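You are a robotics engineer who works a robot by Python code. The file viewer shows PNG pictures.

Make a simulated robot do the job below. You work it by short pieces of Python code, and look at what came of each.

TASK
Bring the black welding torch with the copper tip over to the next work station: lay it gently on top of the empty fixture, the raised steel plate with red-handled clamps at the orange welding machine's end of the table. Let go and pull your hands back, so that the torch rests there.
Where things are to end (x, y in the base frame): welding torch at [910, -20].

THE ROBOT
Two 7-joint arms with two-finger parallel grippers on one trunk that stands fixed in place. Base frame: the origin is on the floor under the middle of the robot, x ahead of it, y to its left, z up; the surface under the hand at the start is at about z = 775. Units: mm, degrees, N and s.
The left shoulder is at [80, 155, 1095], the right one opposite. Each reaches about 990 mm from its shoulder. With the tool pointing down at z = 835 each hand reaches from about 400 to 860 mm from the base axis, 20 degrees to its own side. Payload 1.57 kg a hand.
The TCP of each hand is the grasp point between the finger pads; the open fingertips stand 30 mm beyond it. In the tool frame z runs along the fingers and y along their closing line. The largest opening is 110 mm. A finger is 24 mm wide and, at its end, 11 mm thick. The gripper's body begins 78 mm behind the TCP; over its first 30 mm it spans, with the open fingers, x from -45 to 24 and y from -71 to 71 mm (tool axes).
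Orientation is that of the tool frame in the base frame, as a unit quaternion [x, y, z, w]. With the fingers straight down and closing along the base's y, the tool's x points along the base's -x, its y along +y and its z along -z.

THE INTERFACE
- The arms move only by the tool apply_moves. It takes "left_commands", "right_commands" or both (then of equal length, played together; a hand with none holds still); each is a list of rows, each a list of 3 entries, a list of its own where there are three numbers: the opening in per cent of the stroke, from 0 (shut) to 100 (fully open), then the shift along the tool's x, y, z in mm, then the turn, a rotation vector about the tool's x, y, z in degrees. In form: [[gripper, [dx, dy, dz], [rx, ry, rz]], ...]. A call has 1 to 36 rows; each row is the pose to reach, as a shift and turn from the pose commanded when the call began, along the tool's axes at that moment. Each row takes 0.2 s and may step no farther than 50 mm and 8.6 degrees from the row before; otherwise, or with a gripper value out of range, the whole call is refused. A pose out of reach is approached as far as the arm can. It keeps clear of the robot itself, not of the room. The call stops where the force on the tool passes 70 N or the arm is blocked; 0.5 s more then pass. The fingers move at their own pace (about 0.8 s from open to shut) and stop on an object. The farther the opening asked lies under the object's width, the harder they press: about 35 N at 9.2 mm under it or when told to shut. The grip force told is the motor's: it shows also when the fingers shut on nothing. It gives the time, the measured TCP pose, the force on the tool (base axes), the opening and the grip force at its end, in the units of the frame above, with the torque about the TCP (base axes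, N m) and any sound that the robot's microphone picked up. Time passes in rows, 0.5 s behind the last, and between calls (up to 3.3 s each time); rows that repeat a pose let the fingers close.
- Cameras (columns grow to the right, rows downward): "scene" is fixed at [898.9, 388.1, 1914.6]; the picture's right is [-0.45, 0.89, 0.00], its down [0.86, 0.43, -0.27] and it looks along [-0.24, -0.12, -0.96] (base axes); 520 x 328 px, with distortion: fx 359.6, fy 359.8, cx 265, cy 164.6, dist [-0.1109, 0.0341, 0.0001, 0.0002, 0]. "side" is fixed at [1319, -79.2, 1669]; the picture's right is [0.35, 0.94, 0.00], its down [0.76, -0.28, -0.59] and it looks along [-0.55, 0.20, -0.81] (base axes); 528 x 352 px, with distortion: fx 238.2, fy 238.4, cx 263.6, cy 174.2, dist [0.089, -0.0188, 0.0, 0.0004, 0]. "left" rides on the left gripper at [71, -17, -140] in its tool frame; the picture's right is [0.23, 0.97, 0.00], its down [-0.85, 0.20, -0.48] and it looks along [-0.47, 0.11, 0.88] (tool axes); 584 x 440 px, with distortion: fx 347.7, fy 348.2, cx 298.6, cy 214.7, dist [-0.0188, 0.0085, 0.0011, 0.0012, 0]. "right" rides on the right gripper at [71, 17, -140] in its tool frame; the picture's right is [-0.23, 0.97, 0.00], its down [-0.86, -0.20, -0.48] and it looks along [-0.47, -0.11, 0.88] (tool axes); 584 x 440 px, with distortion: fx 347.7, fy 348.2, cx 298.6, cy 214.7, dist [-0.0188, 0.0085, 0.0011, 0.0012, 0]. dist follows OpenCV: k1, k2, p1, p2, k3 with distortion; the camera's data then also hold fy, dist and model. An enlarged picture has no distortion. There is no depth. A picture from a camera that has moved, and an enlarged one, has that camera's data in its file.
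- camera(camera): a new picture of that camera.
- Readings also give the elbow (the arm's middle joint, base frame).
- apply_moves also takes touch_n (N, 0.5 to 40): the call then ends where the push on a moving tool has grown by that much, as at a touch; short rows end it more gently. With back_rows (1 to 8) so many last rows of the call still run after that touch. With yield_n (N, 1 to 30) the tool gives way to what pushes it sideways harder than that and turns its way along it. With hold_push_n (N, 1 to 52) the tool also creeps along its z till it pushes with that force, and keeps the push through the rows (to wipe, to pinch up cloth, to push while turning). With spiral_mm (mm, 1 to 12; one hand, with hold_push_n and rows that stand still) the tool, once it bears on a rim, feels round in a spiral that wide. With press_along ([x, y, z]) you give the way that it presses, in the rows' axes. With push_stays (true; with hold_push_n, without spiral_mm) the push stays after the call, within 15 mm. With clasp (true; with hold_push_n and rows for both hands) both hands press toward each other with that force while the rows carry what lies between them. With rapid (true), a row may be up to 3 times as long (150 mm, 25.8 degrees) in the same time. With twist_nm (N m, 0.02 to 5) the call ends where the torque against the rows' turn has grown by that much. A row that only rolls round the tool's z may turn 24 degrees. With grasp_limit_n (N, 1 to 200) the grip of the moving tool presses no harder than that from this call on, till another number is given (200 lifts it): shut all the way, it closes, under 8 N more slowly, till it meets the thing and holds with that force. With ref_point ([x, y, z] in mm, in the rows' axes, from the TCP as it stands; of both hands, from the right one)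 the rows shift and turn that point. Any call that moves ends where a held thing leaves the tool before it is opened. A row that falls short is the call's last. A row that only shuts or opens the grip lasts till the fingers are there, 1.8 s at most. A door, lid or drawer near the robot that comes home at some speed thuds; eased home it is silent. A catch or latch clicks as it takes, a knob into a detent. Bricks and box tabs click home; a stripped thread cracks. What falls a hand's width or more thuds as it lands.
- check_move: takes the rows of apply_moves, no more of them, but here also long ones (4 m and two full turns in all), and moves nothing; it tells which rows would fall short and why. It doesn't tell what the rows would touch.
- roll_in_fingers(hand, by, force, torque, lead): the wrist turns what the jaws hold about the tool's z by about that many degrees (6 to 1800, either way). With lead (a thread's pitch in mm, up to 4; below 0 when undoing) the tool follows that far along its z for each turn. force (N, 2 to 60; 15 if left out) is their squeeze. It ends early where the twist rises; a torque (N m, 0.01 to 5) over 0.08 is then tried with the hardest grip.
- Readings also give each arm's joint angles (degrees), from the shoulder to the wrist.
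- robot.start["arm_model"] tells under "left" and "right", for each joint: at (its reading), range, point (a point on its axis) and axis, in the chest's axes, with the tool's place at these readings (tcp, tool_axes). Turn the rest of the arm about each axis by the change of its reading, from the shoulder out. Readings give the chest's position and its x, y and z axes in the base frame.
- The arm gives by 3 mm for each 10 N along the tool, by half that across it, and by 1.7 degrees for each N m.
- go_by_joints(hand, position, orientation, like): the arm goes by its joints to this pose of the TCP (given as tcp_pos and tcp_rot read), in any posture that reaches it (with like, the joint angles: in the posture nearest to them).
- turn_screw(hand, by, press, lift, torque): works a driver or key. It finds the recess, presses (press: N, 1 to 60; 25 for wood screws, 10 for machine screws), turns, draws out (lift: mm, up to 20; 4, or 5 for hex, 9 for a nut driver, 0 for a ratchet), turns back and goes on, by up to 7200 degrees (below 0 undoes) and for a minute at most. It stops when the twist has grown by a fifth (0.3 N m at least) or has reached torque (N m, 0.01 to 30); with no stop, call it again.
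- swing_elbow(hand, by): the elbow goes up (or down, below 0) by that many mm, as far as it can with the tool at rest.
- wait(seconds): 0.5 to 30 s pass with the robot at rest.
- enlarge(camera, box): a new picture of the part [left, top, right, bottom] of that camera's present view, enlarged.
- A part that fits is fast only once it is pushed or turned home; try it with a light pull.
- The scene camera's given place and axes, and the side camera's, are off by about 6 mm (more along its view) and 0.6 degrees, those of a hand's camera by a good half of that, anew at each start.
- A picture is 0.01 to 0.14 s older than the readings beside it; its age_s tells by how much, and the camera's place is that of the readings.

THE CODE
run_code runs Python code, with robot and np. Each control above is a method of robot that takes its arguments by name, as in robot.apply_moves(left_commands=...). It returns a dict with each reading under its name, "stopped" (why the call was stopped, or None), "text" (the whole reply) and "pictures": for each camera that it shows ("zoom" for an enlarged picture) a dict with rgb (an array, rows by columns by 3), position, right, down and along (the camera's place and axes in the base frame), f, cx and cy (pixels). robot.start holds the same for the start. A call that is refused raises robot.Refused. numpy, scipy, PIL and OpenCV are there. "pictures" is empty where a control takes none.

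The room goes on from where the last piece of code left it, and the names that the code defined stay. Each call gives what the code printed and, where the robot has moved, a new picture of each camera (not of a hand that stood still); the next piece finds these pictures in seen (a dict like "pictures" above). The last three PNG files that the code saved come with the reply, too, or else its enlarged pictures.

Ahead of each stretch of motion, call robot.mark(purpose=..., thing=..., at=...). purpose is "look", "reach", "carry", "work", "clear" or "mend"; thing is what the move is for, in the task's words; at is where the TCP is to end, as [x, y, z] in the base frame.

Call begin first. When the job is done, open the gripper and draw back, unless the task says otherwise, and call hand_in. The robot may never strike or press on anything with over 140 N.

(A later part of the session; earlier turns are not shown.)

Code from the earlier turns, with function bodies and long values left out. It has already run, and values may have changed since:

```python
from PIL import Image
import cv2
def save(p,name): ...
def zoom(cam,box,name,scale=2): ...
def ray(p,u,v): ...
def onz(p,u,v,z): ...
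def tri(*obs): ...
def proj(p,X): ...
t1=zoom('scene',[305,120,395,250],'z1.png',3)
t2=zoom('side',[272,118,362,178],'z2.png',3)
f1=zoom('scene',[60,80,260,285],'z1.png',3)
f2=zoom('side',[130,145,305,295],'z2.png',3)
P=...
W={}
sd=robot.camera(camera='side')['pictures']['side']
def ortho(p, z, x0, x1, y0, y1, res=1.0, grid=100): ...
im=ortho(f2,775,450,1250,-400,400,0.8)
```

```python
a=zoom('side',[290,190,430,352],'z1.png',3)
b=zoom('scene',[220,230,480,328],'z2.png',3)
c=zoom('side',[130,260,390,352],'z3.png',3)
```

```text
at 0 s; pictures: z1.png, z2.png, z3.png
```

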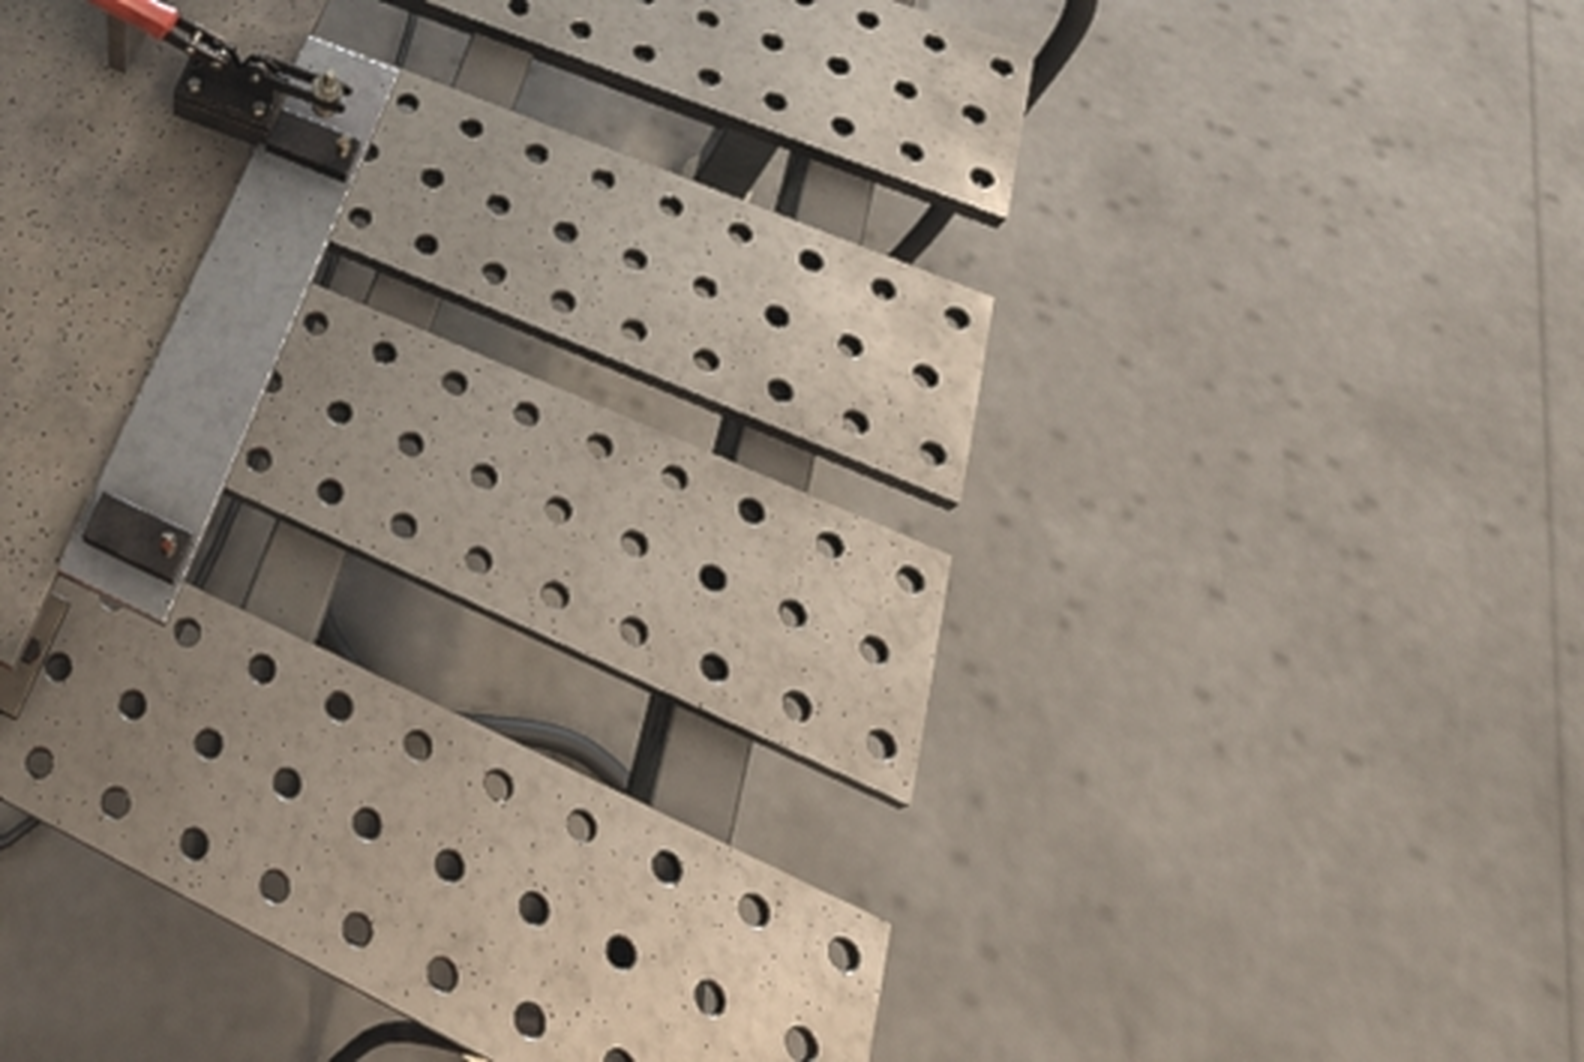

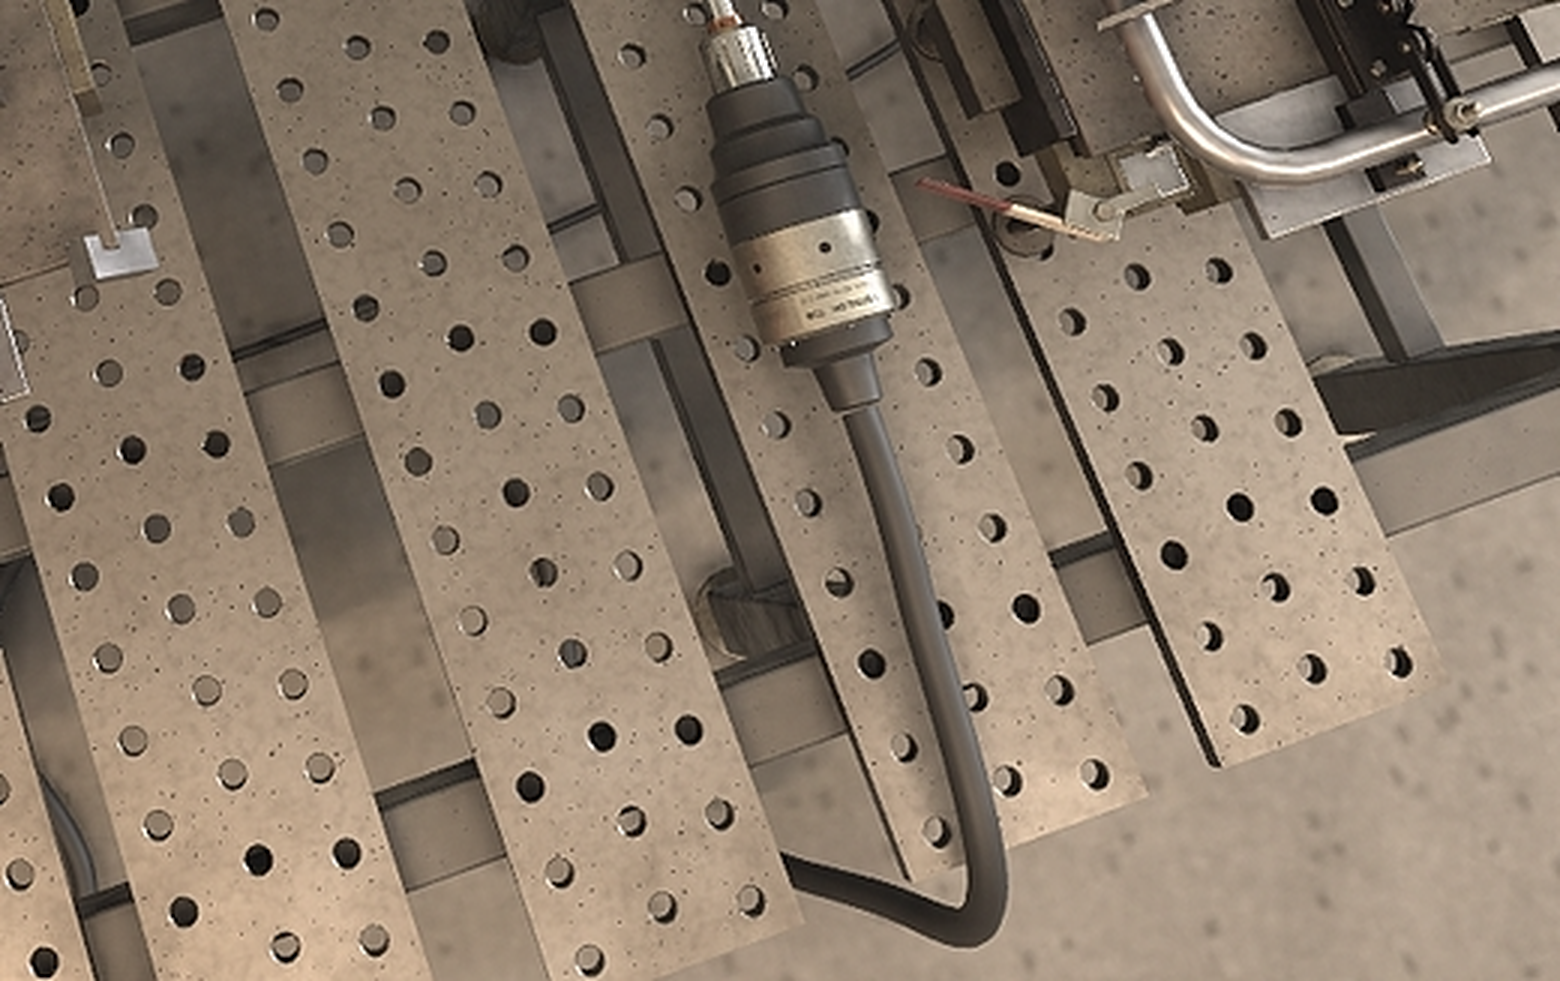

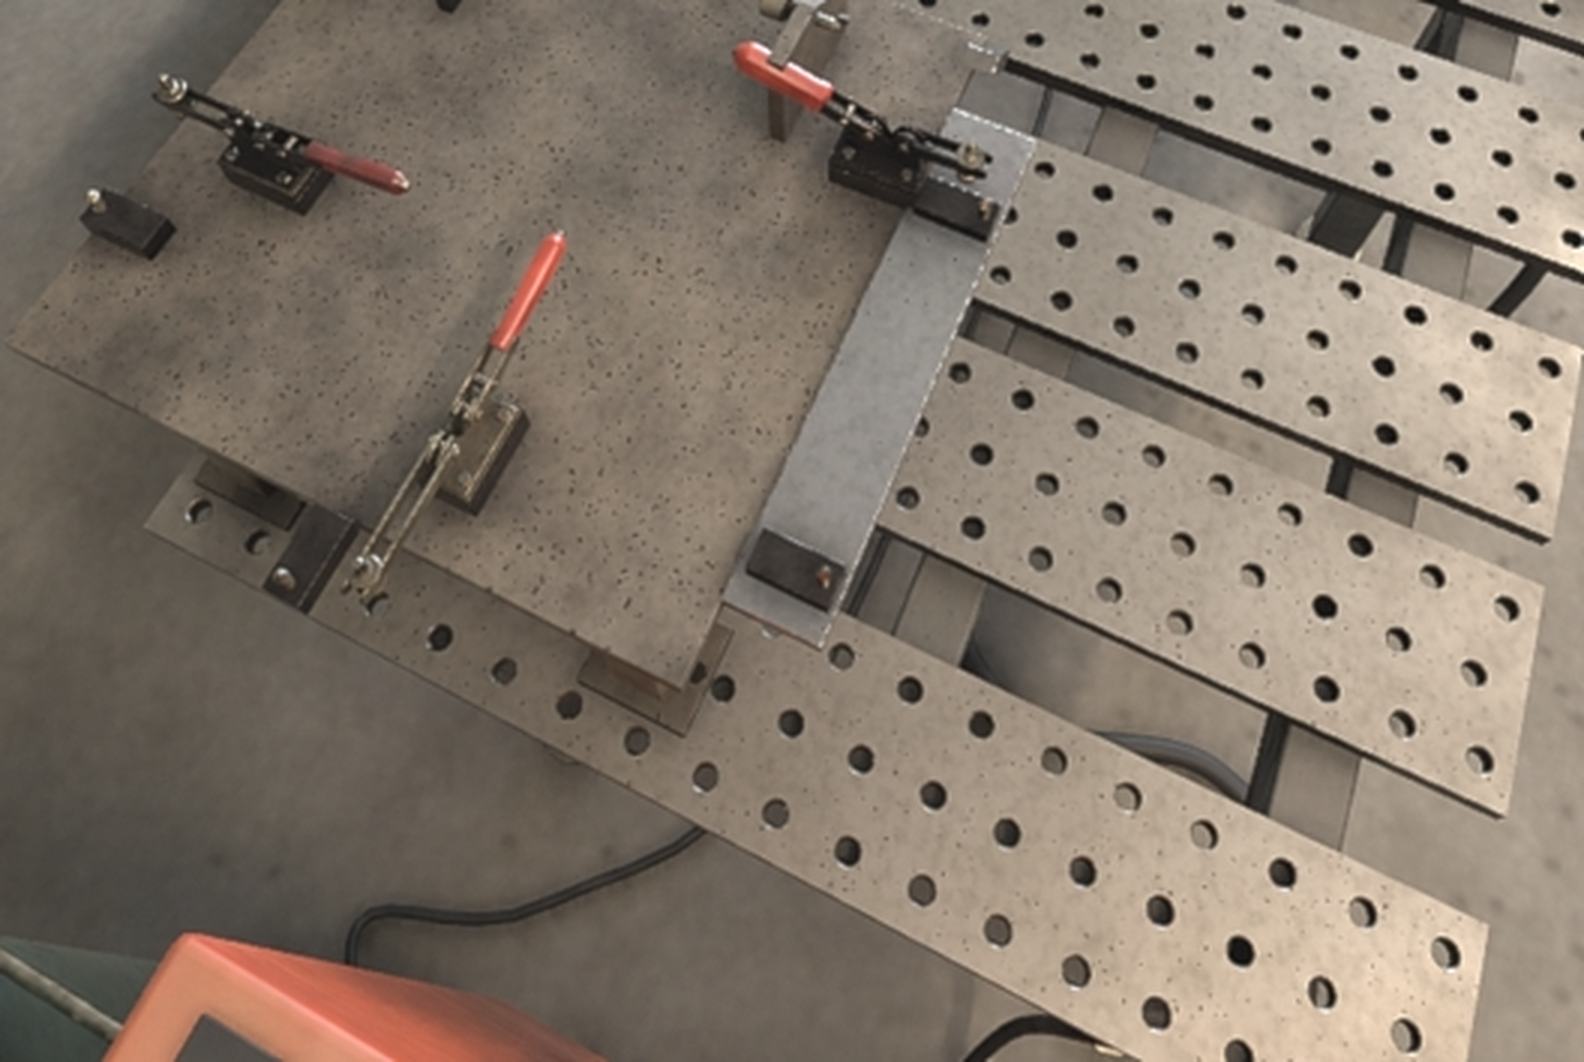

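```python
A0=np.array([521.4,544.7,630.]); ax=np.array([184.6,169.7,0]); ax/=np.linalg.norm(ax)
def axview(p,A0,ax,s0=-280,s1=260,w=130,res=0.35):
    v=A0+80*ax-np.array(p['position']); n=np.cross(v,ax); n/=np.linalg.norm(n)
    ss=np.arange(s0,s1,res); ws=np.arange(w,-w,-res)
    Wd,S=np.meshgrid(ws,ss,indexing='ij')
    q=dict(p);q['scale']=1
    uv=proj(q,A0+S.reshape(-1,1)*ax+Wd.reshape(-1,1)*n).astype(np.float32).reshape(*S.shape,2)
    im=np.ascontiguousarray(cv2.remap(np.asarray(p['rgb']).astype(np.uint8),uv[...,0],uv[...,1],cv2.INTER_CUBIC))
    for s in range(int(np.ceil(s0/20)*20),s1,20):
        c=int((s-s0)/res); cv2.line(im,(c,0),(c,15),(0,255,255),1); cv2.putText(im,'%d'%s,(c-10,30),0,0.4,(255,255,0),1)
        for ww in range(-60,61,10):
            cv2.circle(im,(c,int((w-ww)/res)),1,(0,255,255) if ww else (255,0,0),-1)
    return im
Image.fromarray(np.vstack([axview(t1,A0,ax,w=80),axview(t2,A0,ax,w=80)])).save('z1.png')
g1=zoom('scene',[350,20,520,230],'z2.png',3)
g2=zoom('side',[265,0,395,150],'z3.png',3)
```

```text
at 0 s; pictures: z1.png, z2.png, z3.png
```

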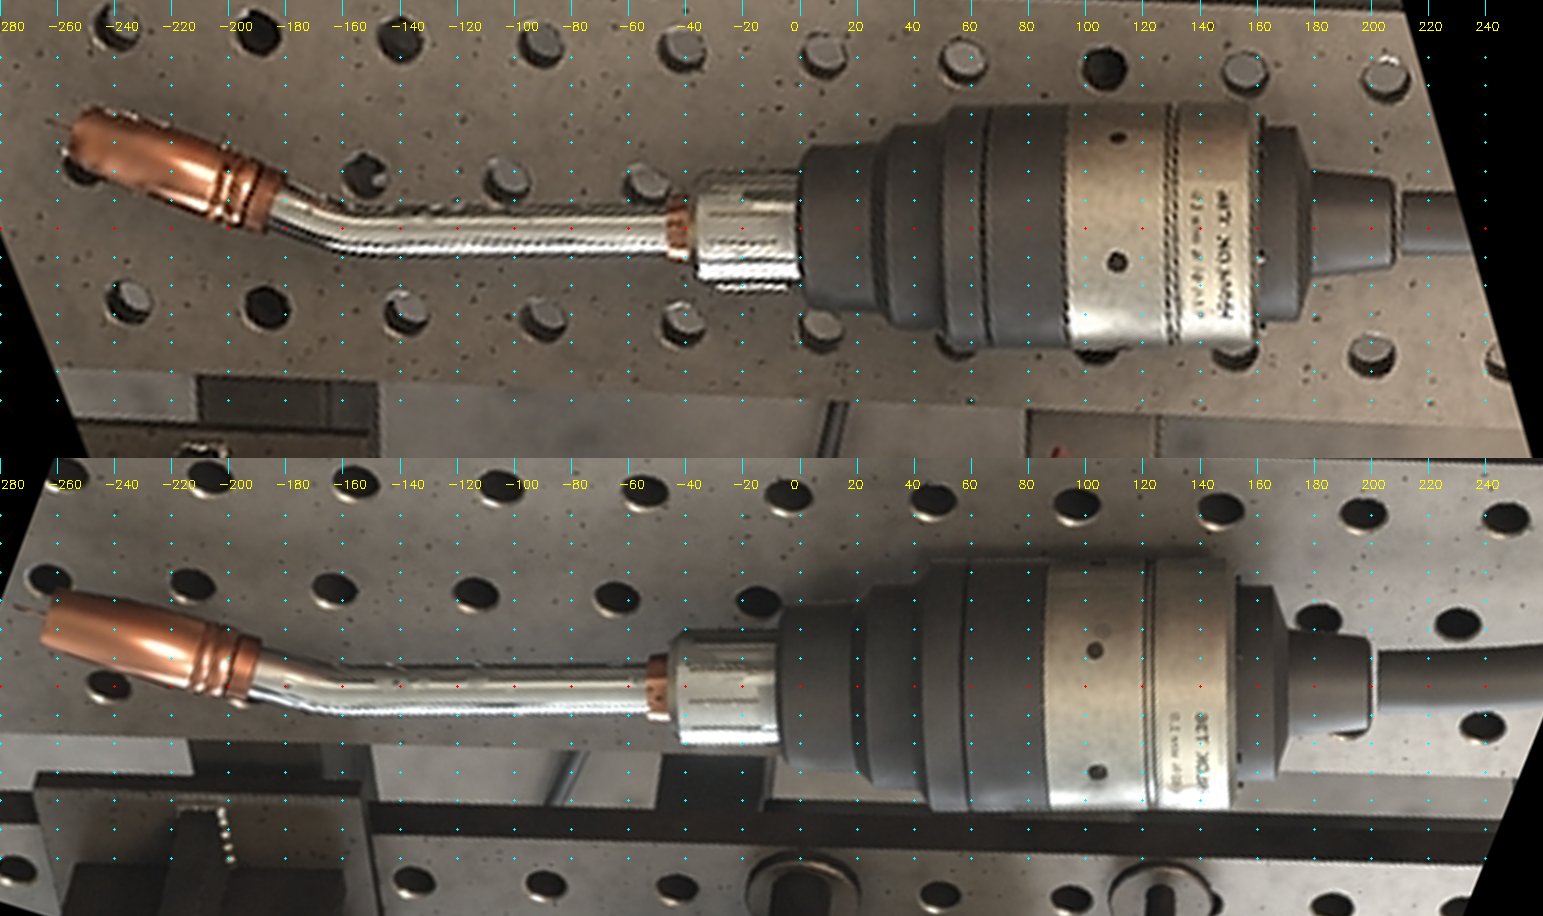

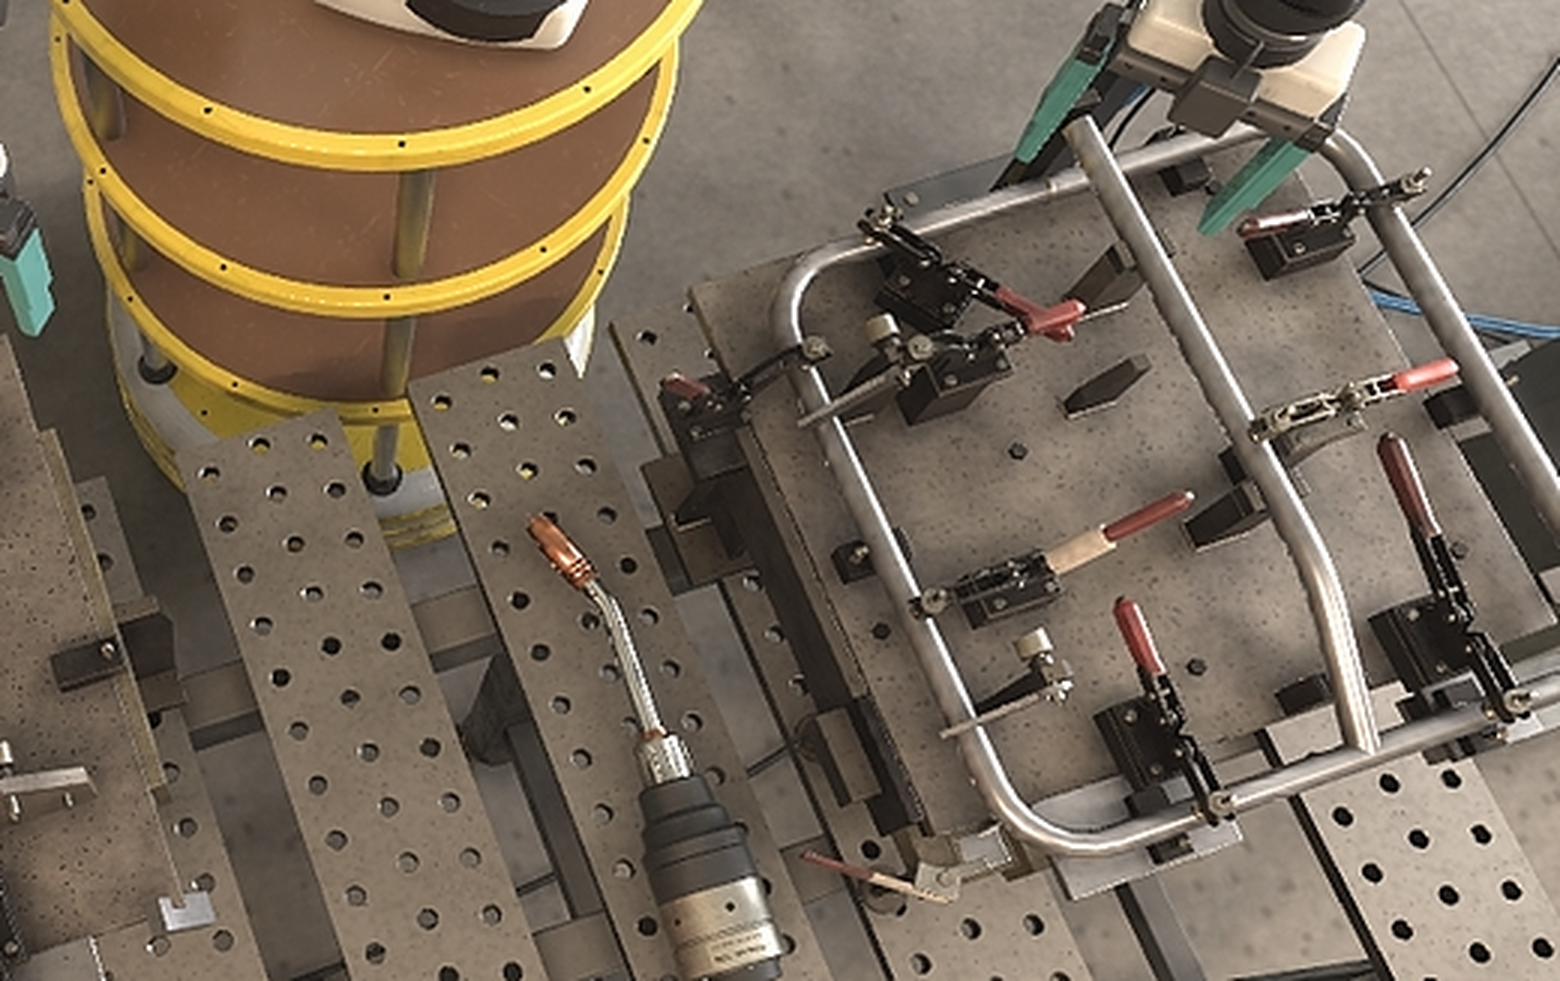

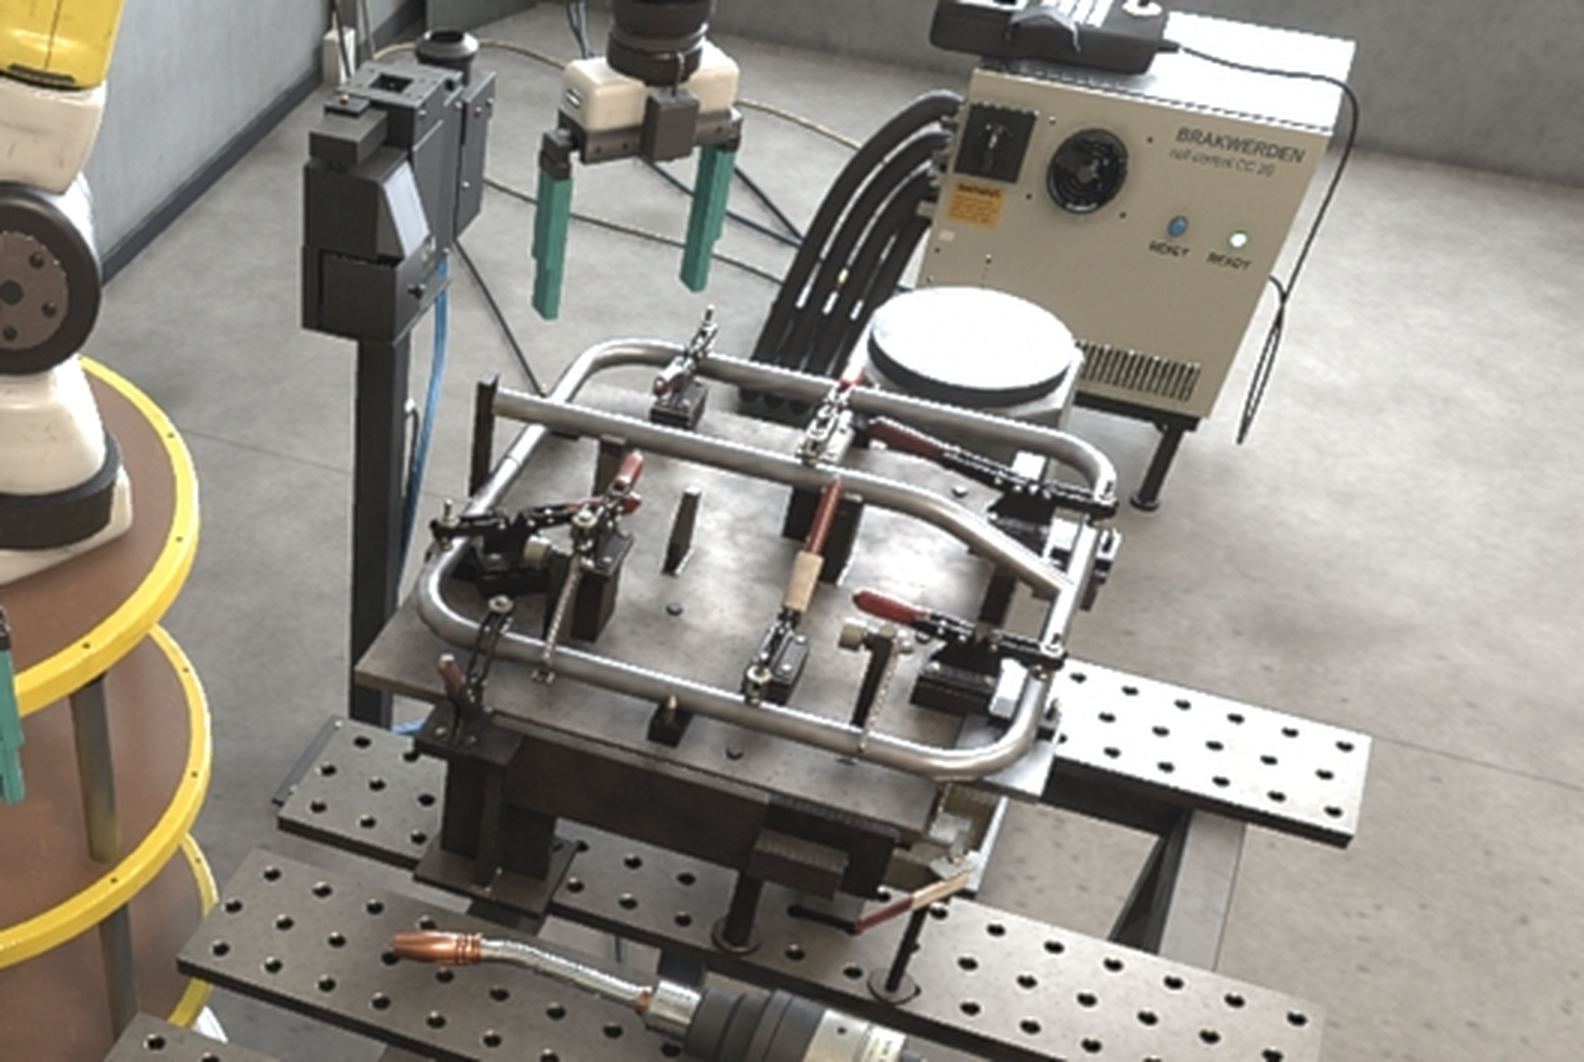

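```python
nn=np.array([-ax[1],ax[0],0])
def sn(X): d=np.array(X)-A0; return np.round([d@ax,d@nn,d[2]],0)
Q={
'block c1':((t1,1014,403),(t2,914,56)),
'block c2':((t1,1078,546),(t2,1130,118)),
'block c3':((t1,1127,528),(t2,1144,72)),
'lever mid':((t1,1116,669),(t2,1299,180)),
'lever bolt':((t1,1235,676),(t2,1402,80)),
'near clamp handle':((g1,671,380),(g2,446,660)),
'near clamp spindle':((g1,816,348),(g2,500,604)),
'bar end1':((g1,803,422),(g2,546,660)),
'bar end2':((g1,944,735),(g2,864,745)),
'spindle2':((g1,934,600),(g2,758,675)),
'tube end':((g1,1075,124),(g2,497,402)),
'spindle3':((g1,921,347),(g2,585,515)),
'handle4':((g1,1188,497),(g2,835,482)),
'plate corner':((g1,692,287),(g2,355,668)),
'Lfinger1':((g1,1023,158),(g2,546,316)),
'Lfinger2':((g1,1207,231),(g2,693,289)),
'Rfinger':((g1,34,332),(g2,12,800)),
}
for k,(a,b) in Q.items():
    W[k],e=tri(a,b); print(k,W[k],e,sn(W[k]))
from scipy.spatial.transform import Rotation as Rot, Slerp
print(robot.start['left_tcp_pos'],robot.start['right_tcp_pos'])
rp=robot.start['pictures']['right']; lp=robot.start['pictures']['left']
print('c1 with right cam',tri((rp,226,36),(f1,980,46)),tri((rp,226,36),(f2,668,36)), onz(rp,226,36,772))
print('pin F',tri((rp,174,143),(f1,808,78)),tri((rp,174,143),(f2,551,139)))
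rz=zoom('right',[140,0,460,300],'z1.png',2)
lz=zoom('left',[130,0,450,300],'z2.png',2)
```

```text
block c1 [453.  609.2 734.1] [3.8, 3.8] [ -7.  94. 104.]
block c2 [502.4 659.8 734.2] [3.3, 3.3] [ 64.  98. 104.]
block c3 [483.9 676.6 732.6] [3.8, 3.8] [ 62. 122. 103.]
lever mid [547.  694.5 735.4] [3.6, 3.6] [120.  93. 105.]
lever bolt [530.3 738.4 749.2] [3.9, 3.9] [138. 137. 119.]
near clamp handle [311.3 398.3 862.8] [2.7, 2.7] [-254.   34.  233.]
near clamp spindle [219.2 486.  830.2] [3.2, 3.2] [-262.  161.  200.]
bar end1 [270.  503.4 809.3] [1.2, 1.2] [-213.  140.  179.]
bar end2 [453.6 682.7 813.7] [2.5, 2.5] [ 43. 147. 184.]
spindle2 [367.4 637.  827.8] [3.0, 3.0] [-51. 172. 198.]
tube end [-43.6 596.2 840.8] [1.5, 1.5] [-381.  420.  211.]
spindle3 [229.3 545.9 900.5] [2.9, 2.9] [-214.  199.  270.]
handle4 [253.3 751.  899. ] [2.9, 2.9] [-58. 333. 269.]
plate corner [171.9 381.9 764. ] [3.2, 3.2] [-367.  117.  134.]
Lfinger1 [ 144.8  539.3 1012.8] [3.6, 3.6] [-281.  251.  383.]
Lfinger2 [ 140.   664.3 1009.5] [3.6, 3.6] [-200.  346.  380.]
Rfinger [ 549.8   29.5 1027. ] [2.7, 2.7] [-328. -399.  397.]
[150.4, 593.5, 1051.4] [544.5, -32.7, 1061.5]
c1 with right cam (array([461.1, -98.7, 757.4]), [3.3, 3.3]) (array([463.6, -96.2, 774.3]), [2.2, 2.2]) [463.13218875 -98.77688576 772.        ]
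pin F (array([ 555.9, -184.4,  800.7]), [4.9, 4.9]) (array([ 556. , -183.6,  808.2]), [2.7, 2.7])
at 0 s; pictures: z1.png, z2.png
```

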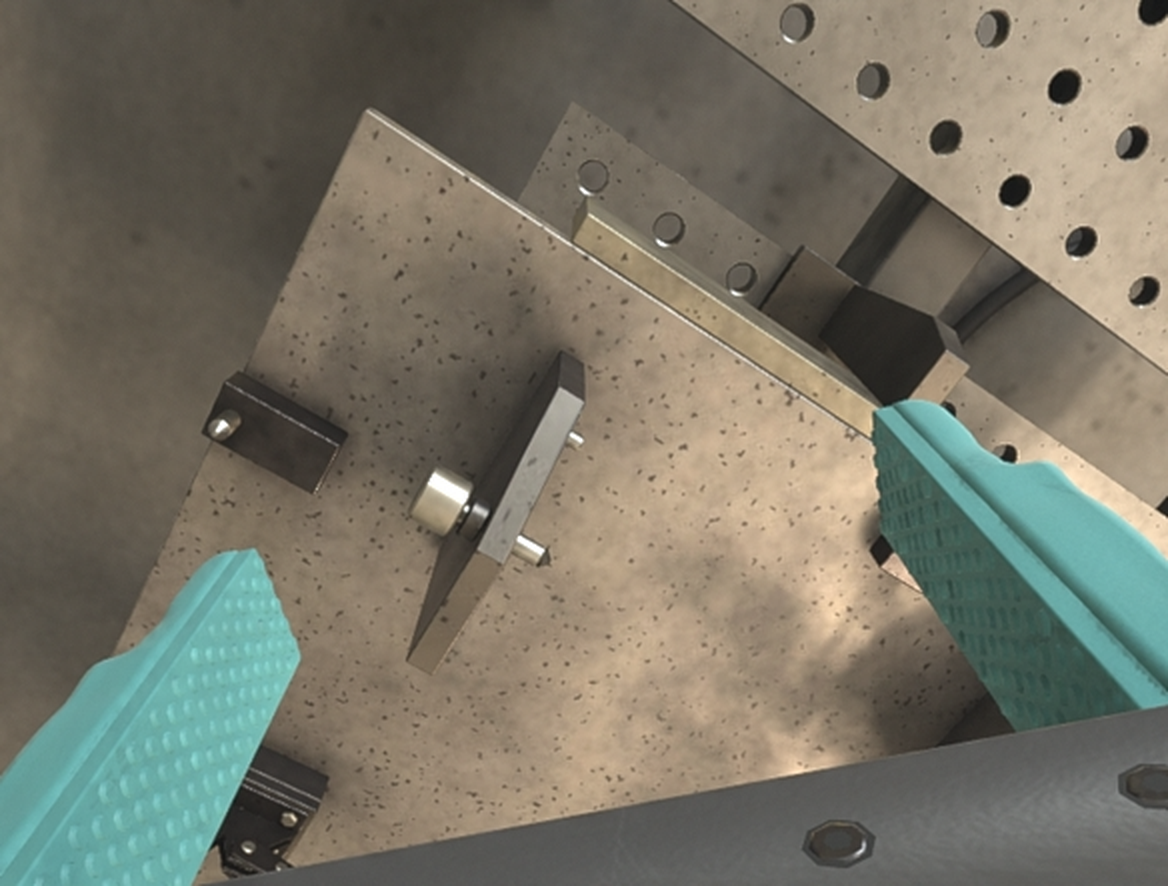

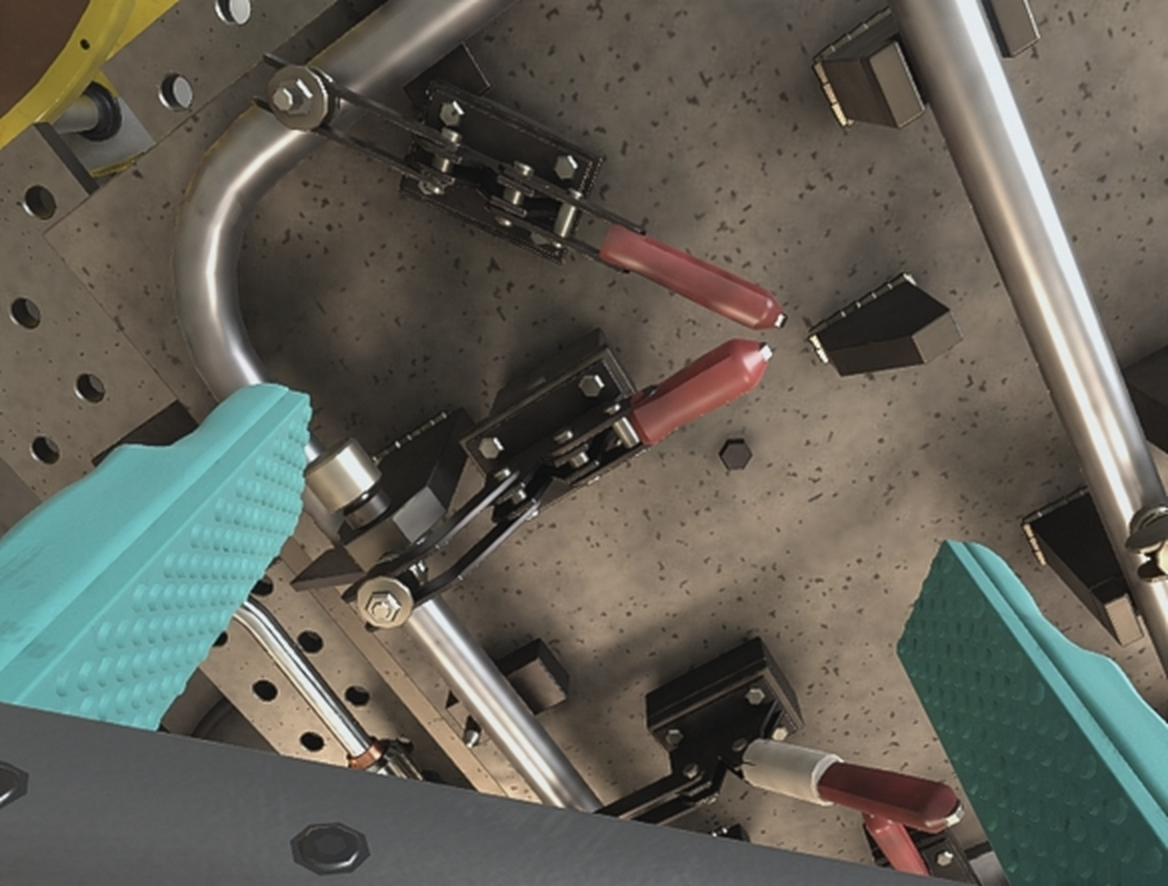

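```python
def toolR(yaw,tilt,roll=0):
    # fingers lean away from the robot along heading yaw
    return Rot.from_euler('z',yaw,degrees=True)*Rot.from_euler('x',roll,degrees=True)*Rot.from_euler('y',-tilt,degrees=True)*Rot.from_quat([0,1,0,0])
print(toolR(42.6,35).as_matrix().round(2))
cmd={h:(np.array(robot.start[h+'_tcp_pos'],float),Rot.from_quat(robot.start[h+'_tcp_rot'])) for h in ('left','right')}
def rows(h,poses):
    p0,R0=cmd[h]
    return [[float(g),R0.inv().apply(np.array(p)-p0).tolist(),(R0.inv()*R).as_rotvec(degrees=True).tolist()] for g,p,R in poses]
Rr=cmd['right'][1]
for tilt in (30,35,40):
  for (x,y,yaw) in [(920,0,0),(940,0,0),(920,10,20),(930,20,25)]:
    G=A0+75*ax
    L=[(100,G+[-80,-80,150],toolR(42.6,tilt)),(100,G,toolR(42.6,tilt)),(100,[720,450,950],toolR(40,tilt)),(100,[x-20,y,950],toolR(yaw,tilt)),(100,[x,y,900],toolR(yaw,tilt)),(100,[x,y,820],toolR(yaw,tilt))]
    Rw=[(100,[470,-280,1061],Rr)]*len(L)
    r=robot.check_move(left_commands=rows('left',L),right_commands=rows('right',Rw))
    print(tilt,x,y,yaw,r['text'][:500])
```

```text
[[-0.6  -0.68  0.42]
 [-0.55  0.74  0.39]
 [-0.57  0.   -0.82]]
30 920 0 0 every row is in reach
30 940 0 0 left hand would fall short: row 5, 6 (row 5: the arm is stretched; short by 27.0 mm and 0.0 degrees; no clear posture reaches the last pose from here)
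30 920 10 20 left hand would fall short: row 5, 6 (row 5: the arm is stretched; short by 10.0 mm and 0.0 degrees; no clear posture reaches the last pose from here)
30 930 20 25 left hand would fall short: row 5, 6 (row 5: the arm is stretched; short by 54.0 mm and 0.0 degrees; no clear posture reaches the last pose from here)
35 920 0 0 every row is in reach
35 940 0 0 every row is in reach
35 920 10 20 every row is in reach
35 930 20 25 left hand would fall short: row 5, 6 (row 5: the arm is stretched; short by 10.0 mm and 0.0 degrees; no clear posture reaches the last pose from here; it does with the tool turned by [-7.0, -27.0, -12.0] degrees about the base axes)
40 920 0 0 every row is in reach
40 940 0 0 every row is in reach
40 920 10 20 every row is in reach
40 930 20 25 every row is in reach
at 0 s; pictures: scene, side
```

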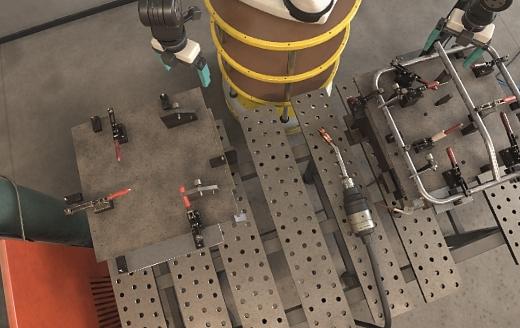

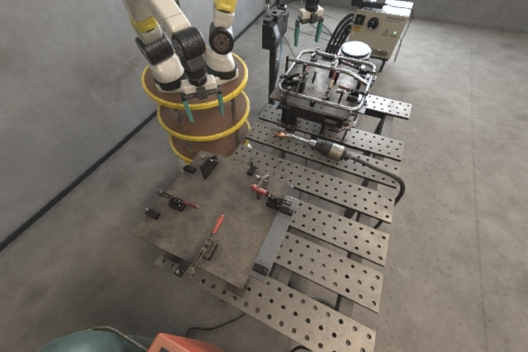

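```python
from scipy.optimize import least_squares
# observations: name -> list of (camid, pic, u, v)
OBS={}
for k,(a,b) in P.items(): OBS[k]=[('sc',f1,*a),('sd',f2,*b)]
for k,(a,b) in Q.items(): OBS[k]=[('sc',*a),('sd',*b)]
for k,a,b in [('screw1',(t1,872,722),(t2,1127,497)),('screw2',(t1,783,750),(t2,1074,622)),('nut',(t1,742,432),(t2,648,428)),('lever tip',(t1,992,636),(t2,1166,245)),('wire',(t1,531,56),(t2,15,291)),('cable start',(t1,918,928),(t2,1388,695))]:
    OBS[k]=[('sc',*a),('sd',*b)]
OBS['c1'].append(('r',rz,368,107)); OBS['pin blockF'].append(('r',rz,219,427)); OBS['br1 bottom'].append(('r',rz,432,673))
OBS['br1 knob']=[('sc',f1,870,130),('sd',f2,680,84),('r',rz,443,501)]
OBS['spindle3'].append(('l',lz,380,606)); OBS['nut'].append(('l',lz,367,756)); OBS['plate corner'].append(('l',lz,45,232))
OBS['hexbolt']=[('sc',g1,1017,451),('sd',g2,674,607),('l',lz,735,455)]
OBS['spindle5']=[('sc',g1,884,215),('sd',g2,449,506),('l',lz,287,99)]
known={'Lfinger1':[150.4,593.5-60.5,1021.4],'Lfinger2':[150.4,593.5+60.5,1021.4],'Rfinger':[544.5,-32.7+60.5,1031.5]}
cams=['sc','sd','r','l']
def cax(p): return np.stack([p['right'],p['down'],p['along']],1)
def corr(p,c):
    q=dict(p);M=cax(p);q['position']=np.array(p['position'])+M@c[:3]
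    M2=M@Rot.from_rotvec(c[3:],degrees=True).as_matrix();q['right'],q['down'],q['along']=M2.T;return q
def BA():
    names=list(OBS)
    X0=np.array([tri(*[o[1:] for o in OBS[k]])[0] for k in names])
    pre=[]
    for i,k in enumerate(names):
        for c,p,u,v in OBS[k]:
            o,d=ray(p,u,v);M=cax(p);pre.append((i,cams.index(c),o,M,np.linalg.solve(M,d),3.0/(p['f']*p.get('scale',1))))
    def res(x):
        C=x[:24].reshape(4,6);X=x[24:].reshape(-1,3);r=[]
        RR=Rot.from_rotvec(C[:,3:],degrees=True).as_matrix()
        for i,ci,o,M,dc,sg in pre:
            v=X[i]-o-M@C[ci,:3];r.append(np.cross(v/np.linalg.norm(v),M@RR[ci]@dc)/sg)
        for ci,s in enumerate([1,1,.55,.55]): r.append(C[ci]/(np.array([3.5,3.5,6,.35,.35,.35])*s))
        for k in known: r.append((X[names.index(k)]-known[k])/3)
        return np.concatenate(r)
    s=least_squares(res,np.r_[np.zeros(24),X0.ravel()],loss='soft_l1')
    return dict(zip(cams,s.x[:24].reshape(4,6))),dict(zip(names,s.x[24:].reshape(-1,3))),s
CC,W2,s=BA()
for c in cams: print(c,CC[c].round(2))
print(s.cost)
for k in W2: print(k,W2[k].round(1))
```

```text
sc [-0.35 -1.77 -0.78  0.21 -0.22 -0.02]
sd [-1.28 -0.94 -3.25  0.07  0.02  0.08]
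r [ 1.08 -0.74  1.09  0.08  0.12 -0.03]
l [-0.84 -0.44  0.71  0.1  -0.11  0.02]
43.41878962025473
c1 [462.8 -95.1 777.9]
c2 [ 799.3 -428.2  779. ]
c3 [1135.2  -91.1  778.4]
clampA tip [ 824.  -164.5  859.7]
clampA hstart [ 772.7 -216.1  848.7]
clampA spindle [ 693.6 -293.3  858.2]
clampB tip [888.6 -84.1 859. ]
clampB hstart [ 940.  -133.7  851.3]
clampB spindle [1038.4 -229.1  857.9]
clampC tip [807.7  55.  869.2]
clampC hstart [850.5 100.6 850.3]
clampC spindle [916.3 173.6 853.4]
strip c1 [850.9 195.8 783.6]
strip c2 [893.2 237.6 784.5]
strip c3 [1143.   -10.6  785.8]
pin blockD [1113.9    1.7  811.4]
pin blockE [ 733.6 -357.8  814.7]
pin blockF [ 555.7 -181.7  811.2]
pin blockG [662.3 110.3 811.3]
br1 bottom [ 674.6 -115.3  821.3]
br1 top [ 646.6 -117.   878.5]
br2 top [832.1  74.9 873.5]
br2 knob [775.4  92.4 863.3]
br2 topfar [751.6 143.1 830.8]
block c1 [455.6 602.5 744.1]
block c2 [504.7 652.8 743.8]
block c3 [486.4 669.4 742.4]
lever mid [548.9 687.4 744.8]
lever bolt [532.4 730.8 758.5]
near clamp handle [315.  393.4 872.6]
near clamp spindle [224.3 480.2 841. ]
bar end1 [274.6 497.3 820. ]
bar end2 [456.4 675.7 823.1]
spindle2 [371.1 630.2 837.7]
tube end [-34.1 588.5 853.8]
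spindle3 [233.2 539.7 909.5]
handle4 [258.9 742.8 909.4]
plate corner [176.3 376.9 774.6]
Lfinger1 [ 150.5  533.6 1021.8]
Lfinger2 [ 149.9  655.4 1021.8]
Rfinger [ 548.2   27.  1031.8]
screw1 [603.3 611.4 682.7]
screw2 [629.1 583.  662.1]
nut [490.8 507.3 641.5]
lever tip [559.6 633.3 744.7]
wire [356.  333.6 639.3]
cable start [673.3 676.8 637.5]
br1 knob [587.  -93.6 864.1]
hexbolt [199.5 657.9 780.7]
spindle5 [103.9 485.3 853.8]
at 0 s; pictures: none, as the robot has not moved
```

```python
OBS['br1 bottom']=OBS['br1 bottom'][:2]
CC,W2,s=BA(); print(s.cost)
for k in ['c1','c2','c3','nut','cable start','screw1','wire','lever tip','clampB tip','clampC tip','br1 bottom','br1 top']: print(k,W2[k].round(1))
f1c=corr(f1,CC['sc']);f2c=corr(f2,CC['sd'])
ZP=776
for n_,uv in [('br1 far',(974,195)),('Ablock',(648,298)),('Ablock2',(610,310)),('Bblock1',(578,606)),('Bblock2',(488,636)),('Gblock',(1040,421)),('Dblock',(637,908)),('Dblock2',(624,832))]: print(n_,onz(f1c,*uv,ZP).round(0))
for n_,uv in [('br2 bottom',(1078,396)),('Cblock',(1131,440)),('Cblock2',(1228,473)),('Ablock',(530,480)),('Ablock2',(563,440)),('Bblock',(790,712))]: print(n_,onz(f2c,*uv,ZP).round(0))
def wall(a,b,z0,z1,r): return [(np.r_[a[:2],z],np.r_[b[:2],z],r) for z in np.linspace(z0,z1,8)]
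caps={'B':[(W2['clampB tip'],W2['clampB hstart'],8),(W2['clampB hstart'],W2['clampB spindle'],10)],
'A':[(W2['clampA tip'],W2['clampA hstart'],8),(W2['clampA hstart'],W2['clampA spindle'],10)]+wall(np.array([757,-232.]),np.array([725,-264.]),776,800,22),
'C':[(W2['clampC tip'],W2['clampC hstart'],9),(W2['clampC hstart'],W2['clampC spindle'],10)]+wall(np.array([868,120.]),np.array([890,145.]),776,800,22),
'br1':wall(W2['br1 bottom']-4,np.array([568,-40.]),776,875,7),
'br2':wall(W2['br2 top']-4,W2['br2 topfar'],776,872,7),
'D':wall(np.array([1090,-22.]),np.array([1115,3.]),780,795,17)}
def dist(pts,rad,cl):
    best=1e9
    for a,b,r in cl:
        t=np.clip((pts-a)@(b-a)/((b-a)@(b-a)),0,1)
        best=min(best,(np.linalg.norm(pts-a-t[:,None]*(b-a),axis=1)-r-rad).min())
    return best
def box(x,y,z,st=6): return np.stack(np.meshgrid(*[np.linspace(a,b,max(2,int((b-a)/st)+1)) for a,b in (x,y,z)]),-1).reshape(-1,3)
GR=np.vstack([box((-12,12),(43,66),(-5,30)),box((-12,12),(-66,-43),(-5,30)),box((-12,12),(43,71),(-78,-5)),box((-12,12),(-71,-43),(-78,-5)),box((-45,24),(-71,71),(-108,-78)),box((-45,35),(-75,75),(-165,-108)),box((45,100),(-45,12),(-175,-125))])
prof=[(s,0,r) for s0,s1,r in [(-170,-40,8),(-40,-3,20),(-3,25,29),(25,48,36),(48,156,43),(156,175,34),(175,205,18),(205,330,11)] for s in np.arange(s0,s1,6)]+[(s,(s+165)*0.36,12) for s in np.arange(-270,-170,6)]
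TP=np.array([[s,n+r*np.cos(a),r*np.sin(a)] for s,n,r in prof for a in np.linspace(0,2*np.pi,24,endpoint=False)])
def clear(x,y,yaw,tilt,sg=75,back=8):
    c=np.array([x,y,ZP+43]);R=toolR(yaw,tilt)
    g=R.apply(GR-[0,0,back])+c; t=Rot.from_euler('z',yaw,degrees=True).apply(TP-[sg,0,0])+c
    return {k:(round(dist(g,0,v)),round(dist(t,0,v))) for k,v in caps.items()}
for c in [(910,-20,-8),(925,-10,-8),(925,-5,-5),(935,-10,-5),(935,-5,0),(935,0,0),(920,0,25),(925,5,22),(920,10,28),(930,10,30)]:
    print(c,clear(*c,35))
```

```text
9.911651460957462
c1 [463.2 -95.1 778.1]
c2 [ 798.9 -427.6  777.6]
c3 [1134.7  -90.1  777.3]
nut [490.2 507.7 641.6]
cable start [672.4 677.3 637.6]
screw1 [602.5 611.9 682.7]
wire [355.3 334.1 638.9]
lever tip [558.9 633.7 744.7]
clampB tip [888.1 -83.3 857.9]
clampC tip [807.1  55.7 868.3]
br1 bottom [ 646.6 -113.3  778.8]
br1 top [ 646.1 -116.4  877.5]
br1 far [571. -39. 776.]
Ablock [ 749. -213.  776.]
Ablock2 [ 769. -232.  776.]
Bblock1 [ 962. -133.  776.]
Bblock2 [1008. -177.  776.]
Gblock [702.  89. 776.]
Dblock [1114.   13.  776.]
Dblock2 [1076.  -22.  776.]
br2 bottom [830.  77. 776.]
Cblock [868.  96. 776.]
Cblock2 [908. 141. 776.]
Ablock [ 773. -238.  776.]
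Ablock2 [ 753. -216.  776.]
Bblock [ 958. -131.  776.]
(910, -20, -8) {'B': (-5, 25), 'A': (77, 115), 'C': (22, 49), 'br1': (108, 13), 'br2': (15, 46), 'D': (141, 5)}
(925, -10, -8) {'B': (-1, 36), 'A': (89, 130), 'C': (28, 42), 'br1': (125, 23), 'br2': (18, 40), 'D': (130, -1)}
(925, -5, -5) {'B': (2, 39), 'A': (91, 133), 'C': (26, 42), 'br1': (123, 11), 'br2': (17, 40), 'D': (133, -4)}
(935, -10, -5) {'B': (-2, 38), 'A': (87, 132), 'C': (31, 47), 'br1': (127, 14), 'br2': (22, 45), 'D': (123, -4)}
(935, -5, 0) {'B': (1, 41), 'A': (84, 131), 'C': (28, 51), 'br1': (123, -1), 'br2': (18, 49), 'D': (119, -4)}
(935, 0, 0) {'B': (5, 45), 'A': (89, 135), 'C': (28, 47), 'br1': (126, 2), 'br2': (18, 45), 'D': (118, -4)}
(920, 0, 25) {'B': (8, 32), 'A': (56, 96), 'C': (21, 68), 'br1': (113, 13), 'br2': (26, 60), 'D': (109, 55)}
(925, 5, 22) {'B': (10, 38), 'A': (66, 105), 'C': (20, 65), 'br1': (119, -2), 'br2': (21, 57), 'D': (106, 49)}
(920, 10, 28) {'B': (10, 39), 'A': (57, 89), 'C': (16, 58), 'br1': (117, 20), 'br2': (20, 54), 'D': (104, 68)}
(930, 10, 30) {'B': (14, 35), 'A': (50, 70), 'C': (25, 63), 'br1': (126, 38), 'br2': (27, 62), 'D': (92, 63)}
at 0 s; pictures: none, as the robot has not moved
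```

```python
SH=np.array([80.7,154.4,1095.6])
def reach(x,y,yaw,tilt,back=10,z=820):
    R=toolR(yaw,tilt); return np.linalg.norm(np.array([x,y,z])-R.apply([0,0,243+back])-SH)
out=[]
for tilt in (33,36,39):
  for yaw in (-10,24,28,32):
    for x in (905,915,925,935):
      for y in (-10,-4,2,8,14):
        rc=reach(x,y,yaw,tilt)
        if rc>736: continue
        c=clear(x,y,yaw,tilt,sg=75,back=10)
        m=min(min(v) for k,v in c.items() if k!='D')
        out.append((m,round(np.hypot(x-910,y+20)),tilt,yaw,x,y,round(rc),c))
out.sort(key=lambda o:-(o[0]-0.25*o[1]))
for o in out[:14]: print(o)
```

```text
(16, 28, 33, -10, 915, 8, 712, {'B': (16, 52), 'A': (107, 142), 'C': (23, 28), 'br1': (138, 52), 'br2': (20, 20), 'D': (146, -4)})
(17, 32, 33, -10, 925, 8, 722, {'B': (17, 53), 'A': (110, 146), 'C': (21, 28), 'br1': (145, 52), 'br2': (23, 19), 'D': (136, -4)})
(17, 32, 36, -10, 925, 8, 712, {'B': (17, 53), 'A': (109, 146), 'C': (17, 28), 'br1': (140, 52), 'br2': (17, 19), 'D': (136, -4)})
(15, 28, 36, -10, 915, 8, 702, {'B': (16, 52), 'A': (107, 142), 'C': (19, 28), 'br1': (133, 52), 'br2': (15, 20), 'D': (145, -4)})
(14, 28, 33, -10, 905, 8, 702, {'B': (15, 50), 'A': (105, 139), 'C': (19, 29), 'br1': (131, 53), 'br2': (14, 15), 'D': (155, -3)})
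(15, 34, 33, -10, 915, 14, 711, {'B': (22, 57), 'A': (113, 148), 'C': (22, 25), 'br1': (142, 58), 'br2': (20, 15), 'D': (146, -4)})
(15, 34, 36, -10, 915, 14, 701, {'B': (22, 57), 'A': (113, 148), 'C': (18, 25), 'br1': (137, 58), 'br2': (15, 15), 'D': (145, -4)})
(15, 38, 33, -10, 935, 8, 732, {'B': (19, 55), 'A': (112, 151), 'C': (15, 30), 'br1': (152, 55), 'br2': (29, 17), 'D': (126, -4)})
(12, 27, 33, -10, 925, 2, 723, {'B': (12, 48), 'A': (104, 141), 'C': (24, 31), 'br1': (141, 47), 'br2': (24, 25), 'D': (134, -3)})
(13, 33, 33, -10, 935, 2, 733, {'B': (13, 50), 'A': (106, 146), 'C': (18, 34), 'br1': (148, 49), 'br2': (29, 23), 'D': (125, -3)})
(13, 33, 36, -10, 935, 2, 723, {'B': (13, 50), 'A': (105, 146), 'C': (15, 34), 'br1': (142, 49), 'br2': (23, 23), 'D': (125, -3)})
(13, 33, 39, -10, 935, 2, 713, {'B': (13, 50), 'A': (105, 146), 'C': (13, 34), 'br1': (138, 49), 'br2': (16, 23), 'D': (125, -3)})
(10, 23, 33, -10, 905, 2, 703, {'B': (10, 45), 'A': (99, 133), 'C': (19, 32), 'br1': (127, 47), 'br2': (14, 21), 'D': (153, -2)})
(10, 23, 33, -10, 915, 2, 713, {'B': (10, 46), 'A': (102, 137), 'C': (25, 31), 'br1': (134, 46), 'br2': (20, 25), 'D': (143, -3)})
at 0 s; pictures: none, as the robot has not moved
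```

```python
for o in [o for o in out if o[3]>0][:10]: print(o)
t1c=corr(t1,CC['sc']);t2c=corr(t2,CC['sd'])
# torch axis from silhouettes: old axis reprojected, re-triangulated with corrected cameras
pts=[]
for s_ in (0,200):
    a=proj(t1,A0+(s_+4)*ax)[0];b=proj(t2,A0+(s_-4)*ax)[0]
    x,e=tri((t1c,*a),(t2c,*b));pts.append(x);print(x,e)
A1=pts[0].copy();ax1=pts[1]-pts[0];print(ax1);A1[2]=(pts[0][2]+pts[1][2])/2;ax1[2]=0;ax1/=np.linalg.norm(ax1);n1=np.array([-ax1[1],ax1[0],0]);YAW0=np.degrees(np.arctan2(ax1[1],ax1[0]));print(A1,YAW0)
```

```text
(9, 34, 36, 32, 905, 14, 735, {'B': (11, 42), 'A': (56, 80), 'C': (9, 46), 'br1': (102, 26), 'br2': (12, 41), 'D': (116, 87)})
(6, 28, 39, 28, 915, 8, 732, {'B': (6, 37), 'A': (56, 91), 'C': (13, 58), 'br1': (101, 18), 'br2': (19, 51), 'D': (110, 71)})
(7, 34, 33, 28, 905, 14, 735, {'B': (11, 44), 'A': (68, 103), 'C': (7, 48), 'br1': (111, 7), 'br2': (9, 40), 'D': (120, 82)})
(7, 34, 39, 28, 915, 14, 731, {'B': (7, 43), 'A': (61, 95), 'C': (8, 53), 'br1': (104, 14), 'br2': (14, 47), 'D': (109, 74)})
(7, 34, 39, 32, 905, 14, 729, {'B': (7, 42), 'A': (55, 80), 'C': (8, 46), 'br1': (95, 26), 'br2': (12, 41), 'D': (116, 87)})
(4, 23, 39, 28, 915, 2, 734, {'B': (4, 32), 'A': (51, 88), 'C': (19, 63), 'br1': (99, 22), 'br2': (25, 55), 'D': (111, 68)})
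(6, 32, 39, 24, 925, 8, 734, {'B': (7, 40), 'A': (63, 105), 'C': (16, 62), 'br1': (110, 6), 'br2': (20, 56), 'D': (104, 57)})
(6, 34, 36, 28, 905, 14, 728, {'B': (8, 44), 'A': (67, 103), 'C': (6, 48), 'br1': (102, 7), 'br2': (9, 40), 'D': (119, 82)})
(3, 23, 36, 24, 915, 2, 734, {'B': (4, 35), 'A': (63, 99), 'C': (15, 64), 'br1': (106, 3), 'br2': (21, 54), 'D': (115, 56)})
(4, 28, 36, 28, 905, 8, 729, {'B': (4, 39), 'A': (62, 99), 'C': (11, 53), 'br1': (100, 11), 'br2': (15, 44), 'D': (120, 78)})
[522.3 538.8 639.6] [0.4, 0.4]
[668.4 673.5 639.1] [0.2, 0.2]
[146.1 134.7  -0.5]
[522.3  538.8  639.35] 42.67516601258018
at 0 s; pictures: none, as the robot has not moved
```

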